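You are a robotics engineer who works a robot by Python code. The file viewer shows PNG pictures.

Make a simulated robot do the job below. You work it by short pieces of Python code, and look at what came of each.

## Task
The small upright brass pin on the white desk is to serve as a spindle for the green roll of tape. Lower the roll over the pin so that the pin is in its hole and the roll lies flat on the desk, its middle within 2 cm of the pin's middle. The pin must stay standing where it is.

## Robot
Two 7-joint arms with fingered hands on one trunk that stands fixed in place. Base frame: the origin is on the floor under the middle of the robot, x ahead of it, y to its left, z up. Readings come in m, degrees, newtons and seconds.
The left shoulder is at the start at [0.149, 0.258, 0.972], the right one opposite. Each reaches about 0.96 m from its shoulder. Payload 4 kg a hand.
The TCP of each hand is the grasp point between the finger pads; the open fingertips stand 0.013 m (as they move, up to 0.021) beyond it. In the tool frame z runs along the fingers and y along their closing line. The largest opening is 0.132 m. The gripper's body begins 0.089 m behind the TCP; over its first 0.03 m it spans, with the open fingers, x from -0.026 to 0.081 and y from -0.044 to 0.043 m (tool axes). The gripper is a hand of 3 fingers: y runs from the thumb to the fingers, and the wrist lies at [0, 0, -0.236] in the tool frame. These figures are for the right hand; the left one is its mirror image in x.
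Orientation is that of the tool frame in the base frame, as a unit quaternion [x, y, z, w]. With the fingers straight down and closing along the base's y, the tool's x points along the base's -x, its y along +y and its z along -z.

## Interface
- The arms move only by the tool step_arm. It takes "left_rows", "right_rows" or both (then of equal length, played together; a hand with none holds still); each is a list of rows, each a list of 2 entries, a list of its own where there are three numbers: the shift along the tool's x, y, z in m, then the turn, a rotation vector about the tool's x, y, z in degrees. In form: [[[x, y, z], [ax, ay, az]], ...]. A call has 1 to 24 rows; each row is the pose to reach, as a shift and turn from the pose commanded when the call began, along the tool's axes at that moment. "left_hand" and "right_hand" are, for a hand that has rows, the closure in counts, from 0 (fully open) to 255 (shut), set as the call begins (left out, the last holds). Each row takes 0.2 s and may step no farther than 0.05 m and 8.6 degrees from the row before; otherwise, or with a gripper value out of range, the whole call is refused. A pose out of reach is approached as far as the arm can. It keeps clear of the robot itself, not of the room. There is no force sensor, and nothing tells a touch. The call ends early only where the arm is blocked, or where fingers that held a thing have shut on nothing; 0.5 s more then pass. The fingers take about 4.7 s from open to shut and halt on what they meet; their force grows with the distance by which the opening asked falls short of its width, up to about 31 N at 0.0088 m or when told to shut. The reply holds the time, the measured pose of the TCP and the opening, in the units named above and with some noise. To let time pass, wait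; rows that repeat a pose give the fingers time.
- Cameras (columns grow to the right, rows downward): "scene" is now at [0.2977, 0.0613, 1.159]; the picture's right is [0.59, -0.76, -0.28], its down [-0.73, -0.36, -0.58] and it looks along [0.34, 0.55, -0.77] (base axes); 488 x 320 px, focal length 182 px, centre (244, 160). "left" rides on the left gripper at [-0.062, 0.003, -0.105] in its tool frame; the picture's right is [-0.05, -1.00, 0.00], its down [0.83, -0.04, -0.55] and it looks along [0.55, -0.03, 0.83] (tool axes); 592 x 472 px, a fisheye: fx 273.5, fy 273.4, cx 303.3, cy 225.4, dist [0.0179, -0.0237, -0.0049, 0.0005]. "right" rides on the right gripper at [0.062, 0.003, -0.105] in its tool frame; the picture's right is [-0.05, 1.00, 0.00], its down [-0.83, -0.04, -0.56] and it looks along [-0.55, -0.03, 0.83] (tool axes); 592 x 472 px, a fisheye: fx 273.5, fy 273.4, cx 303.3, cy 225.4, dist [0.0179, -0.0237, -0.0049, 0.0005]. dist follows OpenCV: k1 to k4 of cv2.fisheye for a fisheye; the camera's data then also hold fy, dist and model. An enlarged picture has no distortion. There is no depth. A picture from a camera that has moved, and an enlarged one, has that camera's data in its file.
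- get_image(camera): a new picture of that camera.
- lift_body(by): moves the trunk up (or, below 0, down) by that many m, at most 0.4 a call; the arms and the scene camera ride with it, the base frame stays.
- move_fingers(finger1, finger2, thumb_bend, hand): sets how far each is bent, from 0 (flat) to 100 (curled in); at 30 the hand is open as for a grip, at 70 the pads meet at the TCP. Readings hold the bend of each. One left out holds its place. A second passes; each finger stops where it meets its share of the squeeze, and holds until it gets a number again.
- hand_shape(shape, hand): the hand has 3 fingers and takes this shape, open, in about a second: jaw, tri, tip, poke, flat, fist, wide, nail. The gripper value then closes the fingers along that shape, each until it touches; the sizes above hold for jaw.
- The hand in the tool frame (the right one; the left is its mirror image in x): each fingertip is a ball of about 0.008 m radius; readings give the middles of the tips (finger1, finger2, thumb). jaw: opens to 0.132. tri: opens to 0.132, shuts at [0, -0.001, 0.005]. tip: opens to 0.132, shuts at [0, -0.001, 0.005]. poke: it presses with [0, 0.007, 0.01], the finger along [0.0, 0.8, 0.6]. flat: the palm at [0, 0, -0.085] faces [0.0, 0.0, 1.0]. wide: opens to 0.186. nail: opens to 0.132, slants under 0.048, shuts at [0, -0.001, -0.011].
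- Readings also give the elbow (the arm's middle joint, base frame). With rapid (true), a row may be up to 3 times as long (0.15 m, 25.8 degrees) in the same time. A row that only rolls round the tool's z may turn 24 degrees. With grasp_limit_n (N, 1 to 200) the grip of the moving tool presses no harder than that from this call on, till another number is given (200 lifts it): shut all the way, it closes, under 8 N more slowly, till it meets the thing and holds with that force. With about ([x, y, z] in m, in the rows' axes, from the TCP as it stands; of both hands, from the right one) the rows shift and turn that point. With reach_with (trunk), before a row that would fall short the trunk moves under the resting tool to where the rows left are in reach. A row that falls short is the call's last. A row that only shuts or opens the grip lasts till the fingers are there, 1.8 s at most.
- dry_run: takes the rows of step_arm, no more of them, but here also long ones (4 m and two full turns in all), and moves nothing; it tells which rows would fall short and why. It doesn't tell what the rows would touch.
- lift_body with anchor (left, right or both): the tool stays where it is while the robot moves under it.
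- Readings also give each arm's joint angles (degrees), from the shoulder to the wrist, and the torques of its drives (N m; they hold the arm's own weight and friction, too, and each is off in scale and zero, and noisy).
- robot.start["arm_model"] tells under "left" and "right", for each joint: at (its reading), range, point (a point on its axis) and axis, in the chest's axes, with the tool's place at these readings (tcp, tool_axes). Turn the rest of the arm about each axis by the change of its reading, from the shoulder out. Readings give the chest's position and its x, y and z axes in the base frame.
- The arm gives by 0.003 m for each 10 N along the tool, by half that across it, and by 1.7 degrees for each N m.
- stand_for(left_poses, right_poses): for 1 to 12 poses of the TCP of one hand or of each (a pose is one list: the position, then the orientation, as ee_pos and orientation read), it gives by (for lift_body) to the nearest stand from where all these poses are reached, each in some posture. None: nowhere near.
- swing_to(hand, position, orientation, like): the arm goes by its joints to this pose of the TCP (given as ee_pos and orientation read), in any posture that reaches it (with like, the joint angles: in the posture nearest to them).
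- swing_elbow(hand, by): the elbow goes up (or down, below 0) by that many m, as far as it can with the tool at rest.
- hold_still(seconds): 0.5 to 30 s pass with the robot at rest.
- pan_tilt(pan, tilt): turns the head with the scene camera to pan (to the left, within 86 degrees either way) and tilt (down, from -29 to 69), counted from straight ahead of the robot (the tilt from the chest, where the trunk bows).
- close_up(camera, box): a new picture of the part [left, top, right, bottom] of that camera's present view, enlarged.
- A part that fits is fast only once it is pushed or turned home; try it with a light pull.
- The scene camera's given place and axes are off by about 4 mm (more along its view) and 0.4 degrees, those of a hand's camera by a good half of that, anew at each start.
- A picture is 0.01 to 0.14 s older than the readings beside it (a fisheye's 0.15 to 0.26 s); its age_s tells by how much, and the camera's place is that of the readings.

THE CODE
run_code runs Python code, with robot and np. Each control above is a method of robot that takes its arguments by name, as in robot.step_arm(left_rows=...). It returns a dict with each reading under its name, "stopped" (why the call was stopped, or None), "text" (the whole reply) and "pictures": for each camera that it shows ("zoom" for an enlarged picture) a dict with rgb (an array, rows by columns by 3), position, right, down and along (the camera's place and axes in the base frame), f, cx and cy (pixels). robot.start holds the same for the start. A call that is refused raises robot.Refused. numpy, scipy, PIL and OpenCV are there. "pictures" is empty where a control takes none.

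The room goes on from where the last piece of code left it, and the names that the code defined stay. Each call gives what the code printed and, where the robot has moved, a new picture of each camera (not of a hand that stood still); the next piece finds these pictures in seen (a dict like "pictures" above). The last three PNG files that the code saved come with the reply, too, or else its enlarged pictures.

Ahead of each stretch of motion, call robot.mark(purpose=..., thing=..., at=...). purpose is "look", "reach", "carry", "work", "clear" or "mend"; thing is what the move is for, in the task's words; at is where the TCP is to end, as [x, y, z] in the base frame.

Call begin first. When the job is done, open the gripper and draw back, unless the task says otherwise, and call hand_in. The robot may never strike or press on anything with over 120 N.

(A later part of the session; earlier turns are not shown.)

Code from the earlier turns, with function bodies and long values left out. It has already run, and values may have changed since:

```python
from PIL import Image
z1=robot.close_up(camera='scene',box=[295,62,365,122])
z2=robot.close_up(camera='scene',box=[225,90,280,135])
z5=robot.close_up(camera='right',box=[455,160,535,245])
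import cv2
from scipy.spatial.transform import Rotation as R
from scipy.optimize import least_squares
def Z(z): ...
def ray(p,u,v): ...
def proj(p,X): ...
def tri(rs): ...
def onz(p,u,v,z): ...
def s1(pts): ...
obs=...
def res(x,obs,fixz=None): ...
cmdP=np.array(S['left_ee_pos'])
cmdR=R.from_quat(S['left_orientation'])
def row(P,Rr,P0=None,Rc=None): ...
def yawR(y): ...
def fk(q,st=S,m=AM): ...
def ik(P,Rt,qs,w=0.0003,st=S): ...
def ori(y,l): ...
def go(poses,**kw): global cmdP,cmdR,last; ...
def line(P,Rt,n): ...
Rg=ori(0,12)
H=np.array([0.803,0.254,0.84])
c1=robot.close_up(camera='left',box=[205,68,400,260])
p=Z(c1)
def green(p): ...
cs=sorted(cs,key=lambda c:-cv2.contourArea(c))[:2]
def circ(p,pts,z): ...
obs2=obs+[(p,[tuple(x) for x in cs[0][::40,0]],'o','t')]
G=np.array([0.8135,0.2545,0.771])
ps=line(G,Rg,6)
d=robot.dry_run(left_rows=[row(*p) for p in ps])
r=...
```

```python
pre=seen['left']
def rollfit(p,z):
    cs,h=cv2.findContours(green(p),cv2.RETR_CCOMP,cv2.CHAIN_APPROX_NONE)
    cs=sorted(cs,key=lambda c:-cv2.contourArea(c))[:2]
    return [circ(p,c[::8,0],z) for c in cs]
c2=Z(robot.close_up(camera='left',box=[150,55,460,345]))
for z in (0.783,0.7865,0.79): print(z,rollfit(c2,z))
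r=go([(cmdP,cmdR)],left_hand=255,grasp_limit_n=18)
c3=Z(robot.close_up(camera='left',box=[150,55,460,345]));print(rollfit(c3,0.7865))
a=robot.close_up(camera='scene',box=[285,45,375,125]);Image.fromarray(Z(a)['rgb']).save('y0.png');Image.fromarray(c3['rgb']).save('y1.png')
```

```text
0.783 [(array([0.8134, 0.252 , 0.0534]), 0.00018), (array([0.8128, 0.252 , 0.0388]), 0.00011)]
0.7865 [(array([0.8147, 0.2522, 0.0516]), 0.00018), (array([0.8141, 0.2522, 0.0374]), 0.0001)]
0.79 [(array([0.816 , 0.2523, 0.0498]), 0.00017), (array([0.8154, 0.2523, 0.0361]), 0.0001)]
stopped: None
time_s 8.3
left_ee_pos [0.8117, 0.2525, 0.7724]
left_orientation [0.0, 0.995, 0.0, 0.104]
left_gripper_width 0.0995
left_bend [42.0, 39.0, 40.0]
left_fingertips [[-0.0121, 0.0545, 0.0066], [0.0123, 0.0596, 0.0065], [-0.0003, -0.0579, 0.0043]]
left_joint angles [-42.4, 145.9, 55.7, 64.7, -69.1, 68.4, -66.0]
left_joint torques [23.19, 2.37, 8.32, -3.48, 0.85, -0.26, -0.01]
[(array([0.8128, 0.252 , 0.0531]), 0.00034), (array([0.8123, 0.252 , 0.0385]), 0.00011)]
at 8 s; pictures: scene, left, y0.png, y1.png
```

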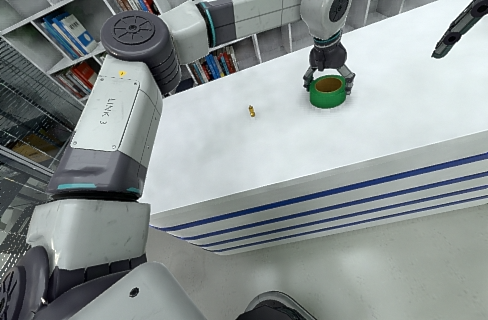

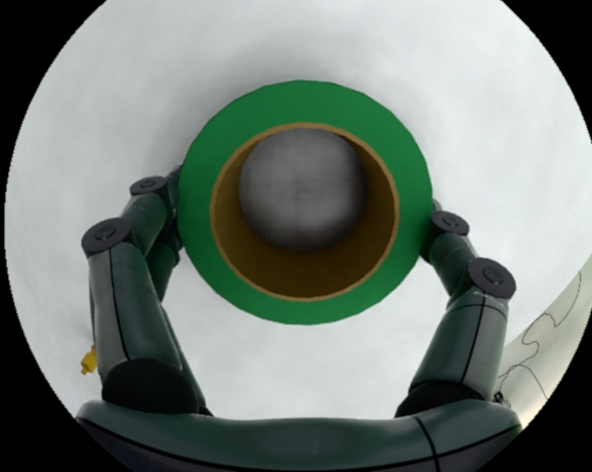

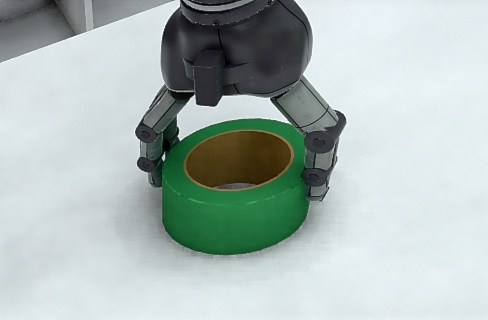

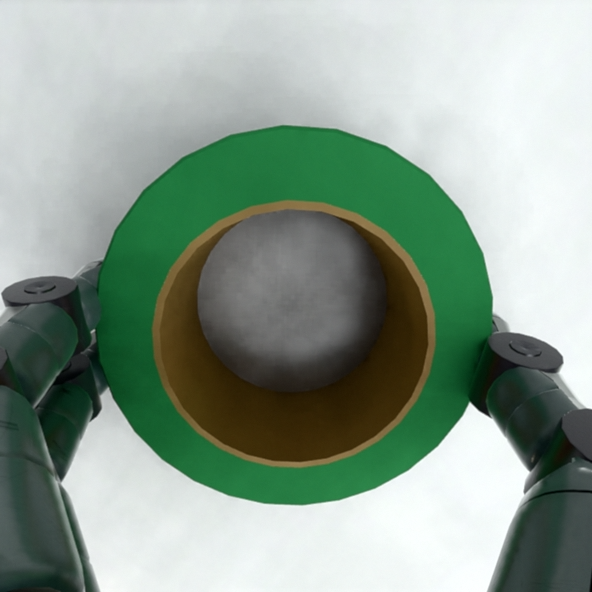

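```python
graspEE=np.array(last['left_ee_pos']);graspCmd=cmdP.copy()
robot.mark(purpose='carry',thing='green roll of tape',at=[0.653,0.449,0.772])
def bez(ctrl,n,Rt=None):
    from math import comb
    C=[cmdP]+[np.array(c,float) for c in ctrl];k=len(C)-1;out=[]
    rv=np.zeros(3) if Rt is None else (Rt*cmdR.inv()).as_rotvec()
    for i in range(1,n+1):
        s=(1-np.cos(np.pi*i/n))/2
        out.append((sum(comb(k,j)*s**j*(1-s)**(k-j)*C[j] for j in range(k+1)),R.from_rotvec(rv*s)*cmdR))
    return out
ps=bez([cmdP+[0,0,0.07],cmdP+[-0.03,0.037,0.075]],8)
d=robot.dry_run(left_rows=[row(*p) for p in ps]);print(d['text'])
if d['text'].startswith('every'):
    r=go(ps)
    c4=Z(robot.close_up(camera='left',box=[150,55,460,345]));print(rollfit(c4,0.7865+last['left_ee_pos'][2]-graspEE[2]))
    a=robot.close_up(camera='scene',box=[240,25,375,125]);Image.fromarray(Z(a)['rgb']).save('y0.png');Image.fromarray(c4['rgb']).save('y1.png')
```

```text
every row is in reach
left fingertips at the last pose, as now bent (base frame): [[0.795, 0.345, 0.843], [0.772, 0.349, 0.838], [0.783, 0.232, 0.841]]
stopped: None
time_s 10.4
left_ee_pos [0.7835, 0.2905, 0.8457]
left_orientation [-0.001, 0.995, 0.0, 0.104]
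left_gripper_width 0.0988
left_bend [42.0, 39.0, 41.0]
left_fingertips [[-0.0121, 0.0545, 0.0066], [0.0123, 0.0596, 0.0065], [-0.0003, -0.0579, 0.0043]]
left_joint angles [-34.2, 139.0, 56.7, 70.3, -69.6, 75.5, -67.3]
left_joint torques [24.06, 3.81, 9.35, -4.0, 0.97, -0.27, -0.1]
[(array([0.7841, 0.2888, 0.0536]), 0.00063), (array([0.7836, 0.2887, 0.0388]), 0.00011)]
at 10 s; pictures: scene, left, y0.png, y1.png
```

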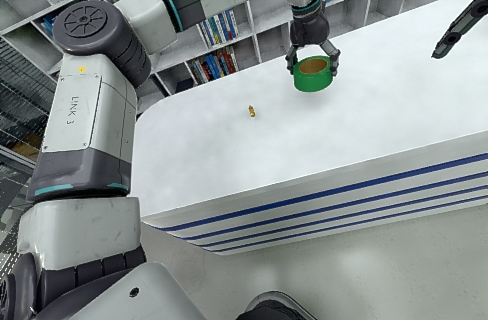

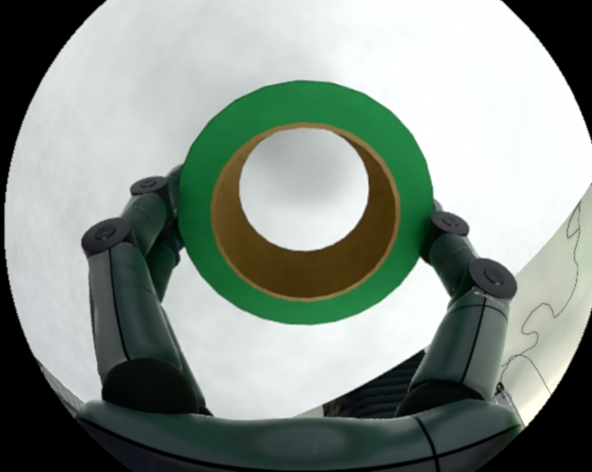

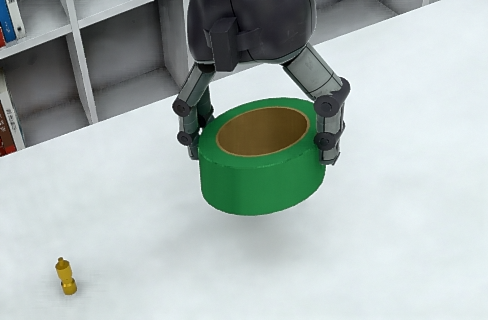

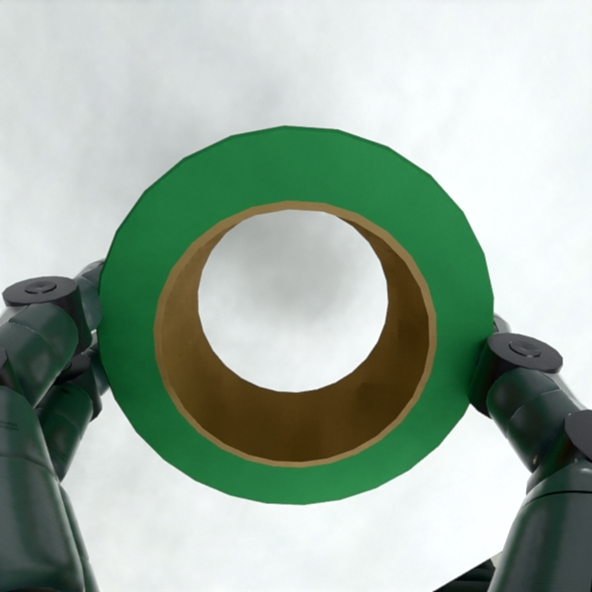

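```python
ps=bez([[0.675,0.425,0.848],[0.6537,0.4512,0.838]],11)
d=robot.dry_run(left_rows=[row(*p) for p in ps]);print(d['text'])
if d['text'].startswith('every'):
    r=go(ps)
    c5=Z(robot.close_up(camera='left',box=[150,55,460,345]));print(rollfit(c5,0.7865+last['left_ee_pos'][2]-graspEE[2]))
    a=robot.close_up(camera='scene',box=[190,35,310,130]);Image.fromarray(Z(a)['rgb']).save('y0.png');Image.fromarray(c5['rgb']).save('y1.png')
```

```text
every row is in reach
left fingertips at the last pose, as now bent (base frame): [[0.666, 0.504, 0.835], [0.642, 0.509, 0.83], [0.654, 0.392, 0.834]]
stopped: None
time_s 13.1
left_ee_pos [0.6522, 0.4503, 0.8375]
left_orientation [-0.001, 0.995, 0.0, 0.104]
left_gripper_width 0.0985
left_bend [42.0, 39.0, 41.0]
left_fingertips [[-0.0121, 0.0545, 0.0066], [0.0123, 0.0596, 0.0065], [-0.0003, -0.0579, 0.0043]]
left_joint angles [-19.3, 106.4, 50.7, 92.4, -81.5, 82.6, -74.8]
left_joint torques [15.31, 11.45, 10.75, -1.58, 0.97, -0.38, -0.08]
[(array([0.6539, 0.4491, 0.0544]), 0.00072), (array([0.6533, 0.449 , 0.0394]), 0.00012)]
at 13 s; pictures: scene, left, y0.png, y1.png
```

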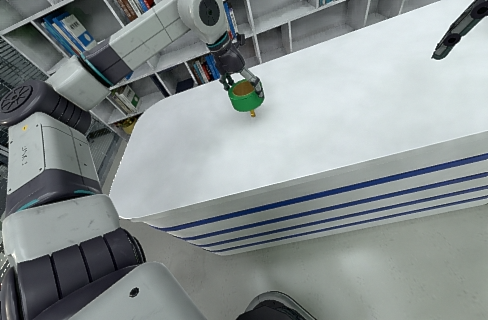

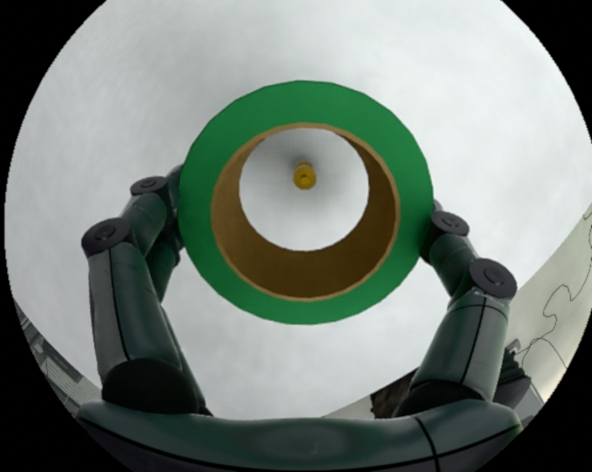

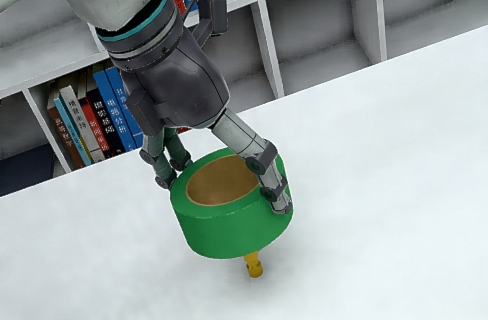

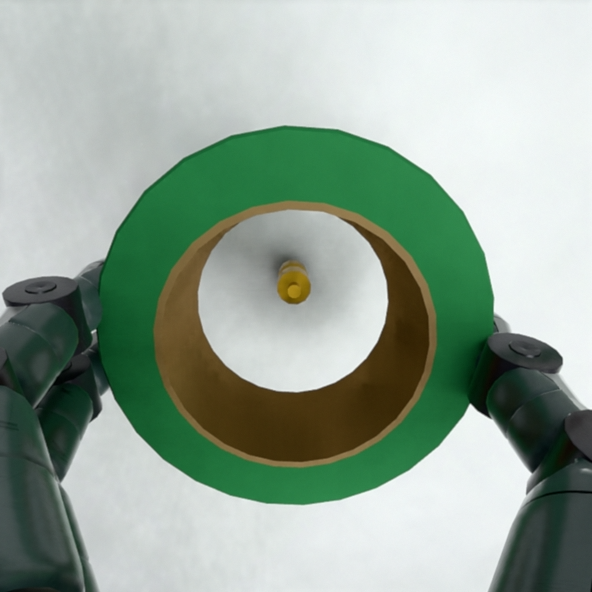

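```python
pin=onz(c5,294,291,0.782);print(pin)
off=pin[:2]-np.array([0.6535,0.449]);print(off)
assert np.linalg.norm(off)<0.008
ps=line([cmdP[0]+off[0],cmdP[1]+off[1],0.7700],Rg,10)
r=go(ps)
c6=Z(robot.close_up(camera='left',box=[150,55,460,345]));print(rollfit(c6,0.7865))
a=robot.close_up(camera='scene',box=[205,60,295,135]);Image.fromarray(Z(a)['rgb']).save('y0.png');Image.fromarray(c6['rgb']).save('y1.png')
```

```text
[0.65525563 0.44845649 0.782     ]
[ 0.00175563 -0.00054351]
stopped: None
time_s 15.6
left_ee_pos [0.6541, 0.4489, 0.771]
left_orientation [-0.001, 0.994, 0.0, 0.105]
left_gripper_width 0.0984
left_bend [42.0, 39.0, 41.0]
left_fingertips [[-0.0121, 0.0545, 0.0066], [0.0123, 0.0596, 0.0065], [-0.0003, -0.0579, 0.0043]]
left_joint angles [-24.8, 105.5, 48.4, 94.0, -83.8, 74.8, -73.9]
left_joint torques [15.12, 9.38, 9.96, -0.65, 0.79, -0.06, -0.01]
[(array([0.6563, 0.4486, 0.0537]), 0.00065), (array([0.6558, 0.4486, 0.0389]), 0.0001)]
at 16 s; pictures: scene, left, y0.png, y1.png
```

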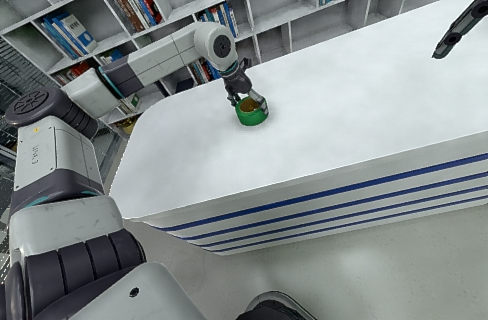

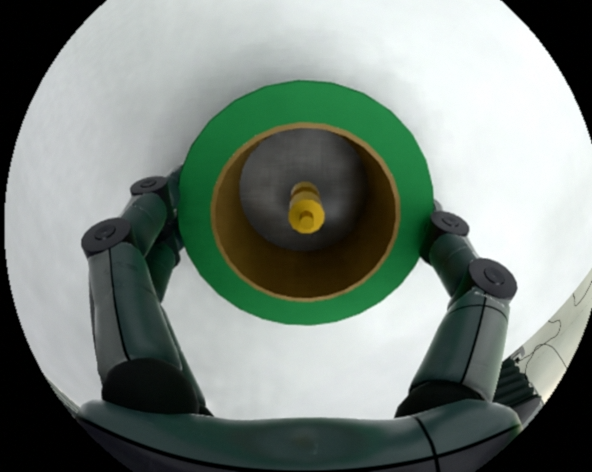

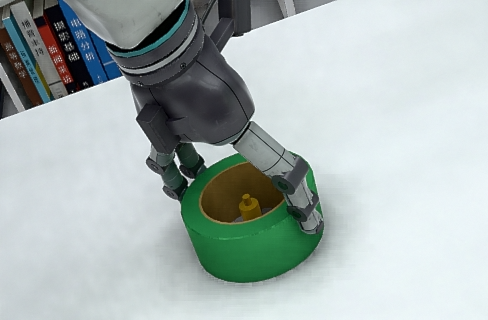

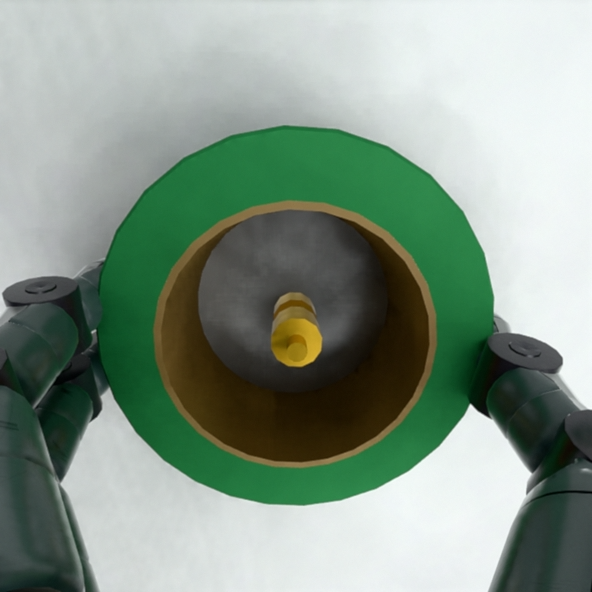

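```python
up=cmdP+[-0.015,0,0.14]
robot.mark(purpose='clear',thing='green roll of tape',at=up.tolist())
r=go([(cmdP,cmdR)],left_hand=0)
if last['left_gripper_width']>0.128:
    ps=bez([cmdP+[0,0,0.07],up],8)
    r=go(ps)
    c7=Z(robot.close_up(camera='left',box=[220,50,385,215]));print(rollfit(c7,0.7865))
    a=Z(robot.close_up(camera='scene',box=[215,80,290,135]));Image.fromarray(a['rgb']).save('y0.png');Image.fromarray(c7['rgb']).save('y1.png')
    print(proj(c7,[0.6539,0.4487,0.782]),proj(a,onz(Z(z2),231.6,115.25,0.782)))
```

```text
stopped: None
time_s 17.0
left_ee_pos [0.6554, 0.4496, 0.7707]
left_orientation [-0.001, 0.995, 0.0, 0.104]
left_gripper_width 0.1318
left_bend [30.0, 30.0, 30.0]
left_fingertips [[-0.013, 0.0738, 0.006], [0.0119, 0.0744, 0.0062], [-0.0001, -0.0745, 0.0047]]
left_joint angles [-24.9, 105.6, 48.3, 93.9, -83.8, 74.6, -73.9]
left_joint torques [14.33, 9.48, 9.75, -1.3, 0.83, -0.2, -0.04]
stopped: None
time_s 18.9
left_ee_pos [0.6388, 0.4505, 0.9104]
left_orientation [-0.001, 0.994, 0.0, 0.105]
left_gripper_width 0.1318
left_bend [30.0, 30.0, 28.0]
left_fingertips [[-0.013, 0.0738, 0.006], [0.0119, 0.0744, 0.0062], [-0.0001, -0.076, 0.0043]]
left_joint angles [-14.4, 107.1, 54.7, 90.7, -79.6, 91.5, -75.3]
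left_joint torques [13.61, 12.22, 9.26, -1.76, 0.82, -0.17, -0.1]
[(array([0.6549, 0.4494, 0.0546]), 0.00012), (array([0.6547, 0.4494, 0.0392]), 0.00011)]
[[304.58432505 393.79996931]] [[233.48592351 154.55366209]]
at 19 s; pictures: scene, left, y0.png, y1.png
```

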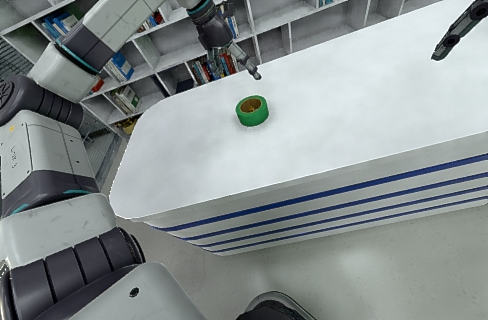

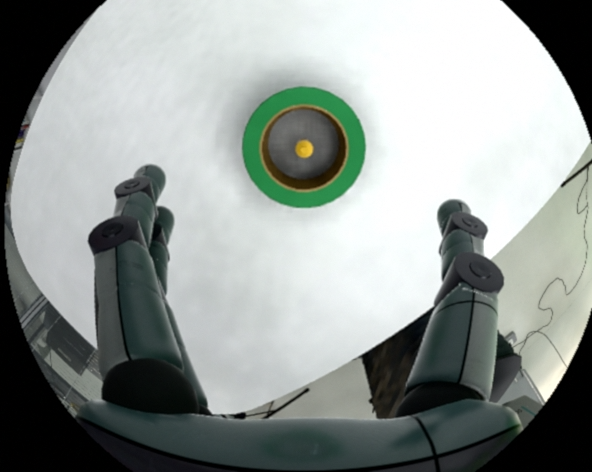

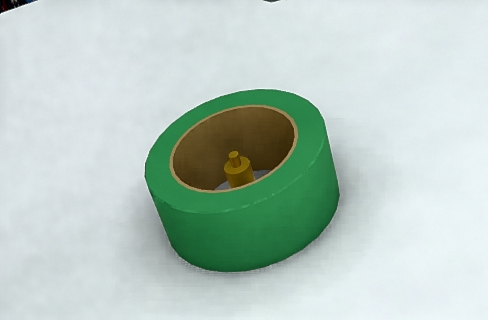

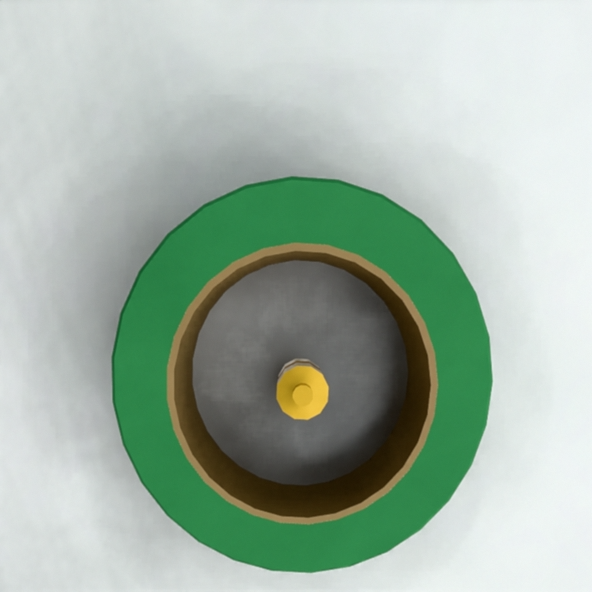

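Request:
hand_in()

```text
Handed in.
```

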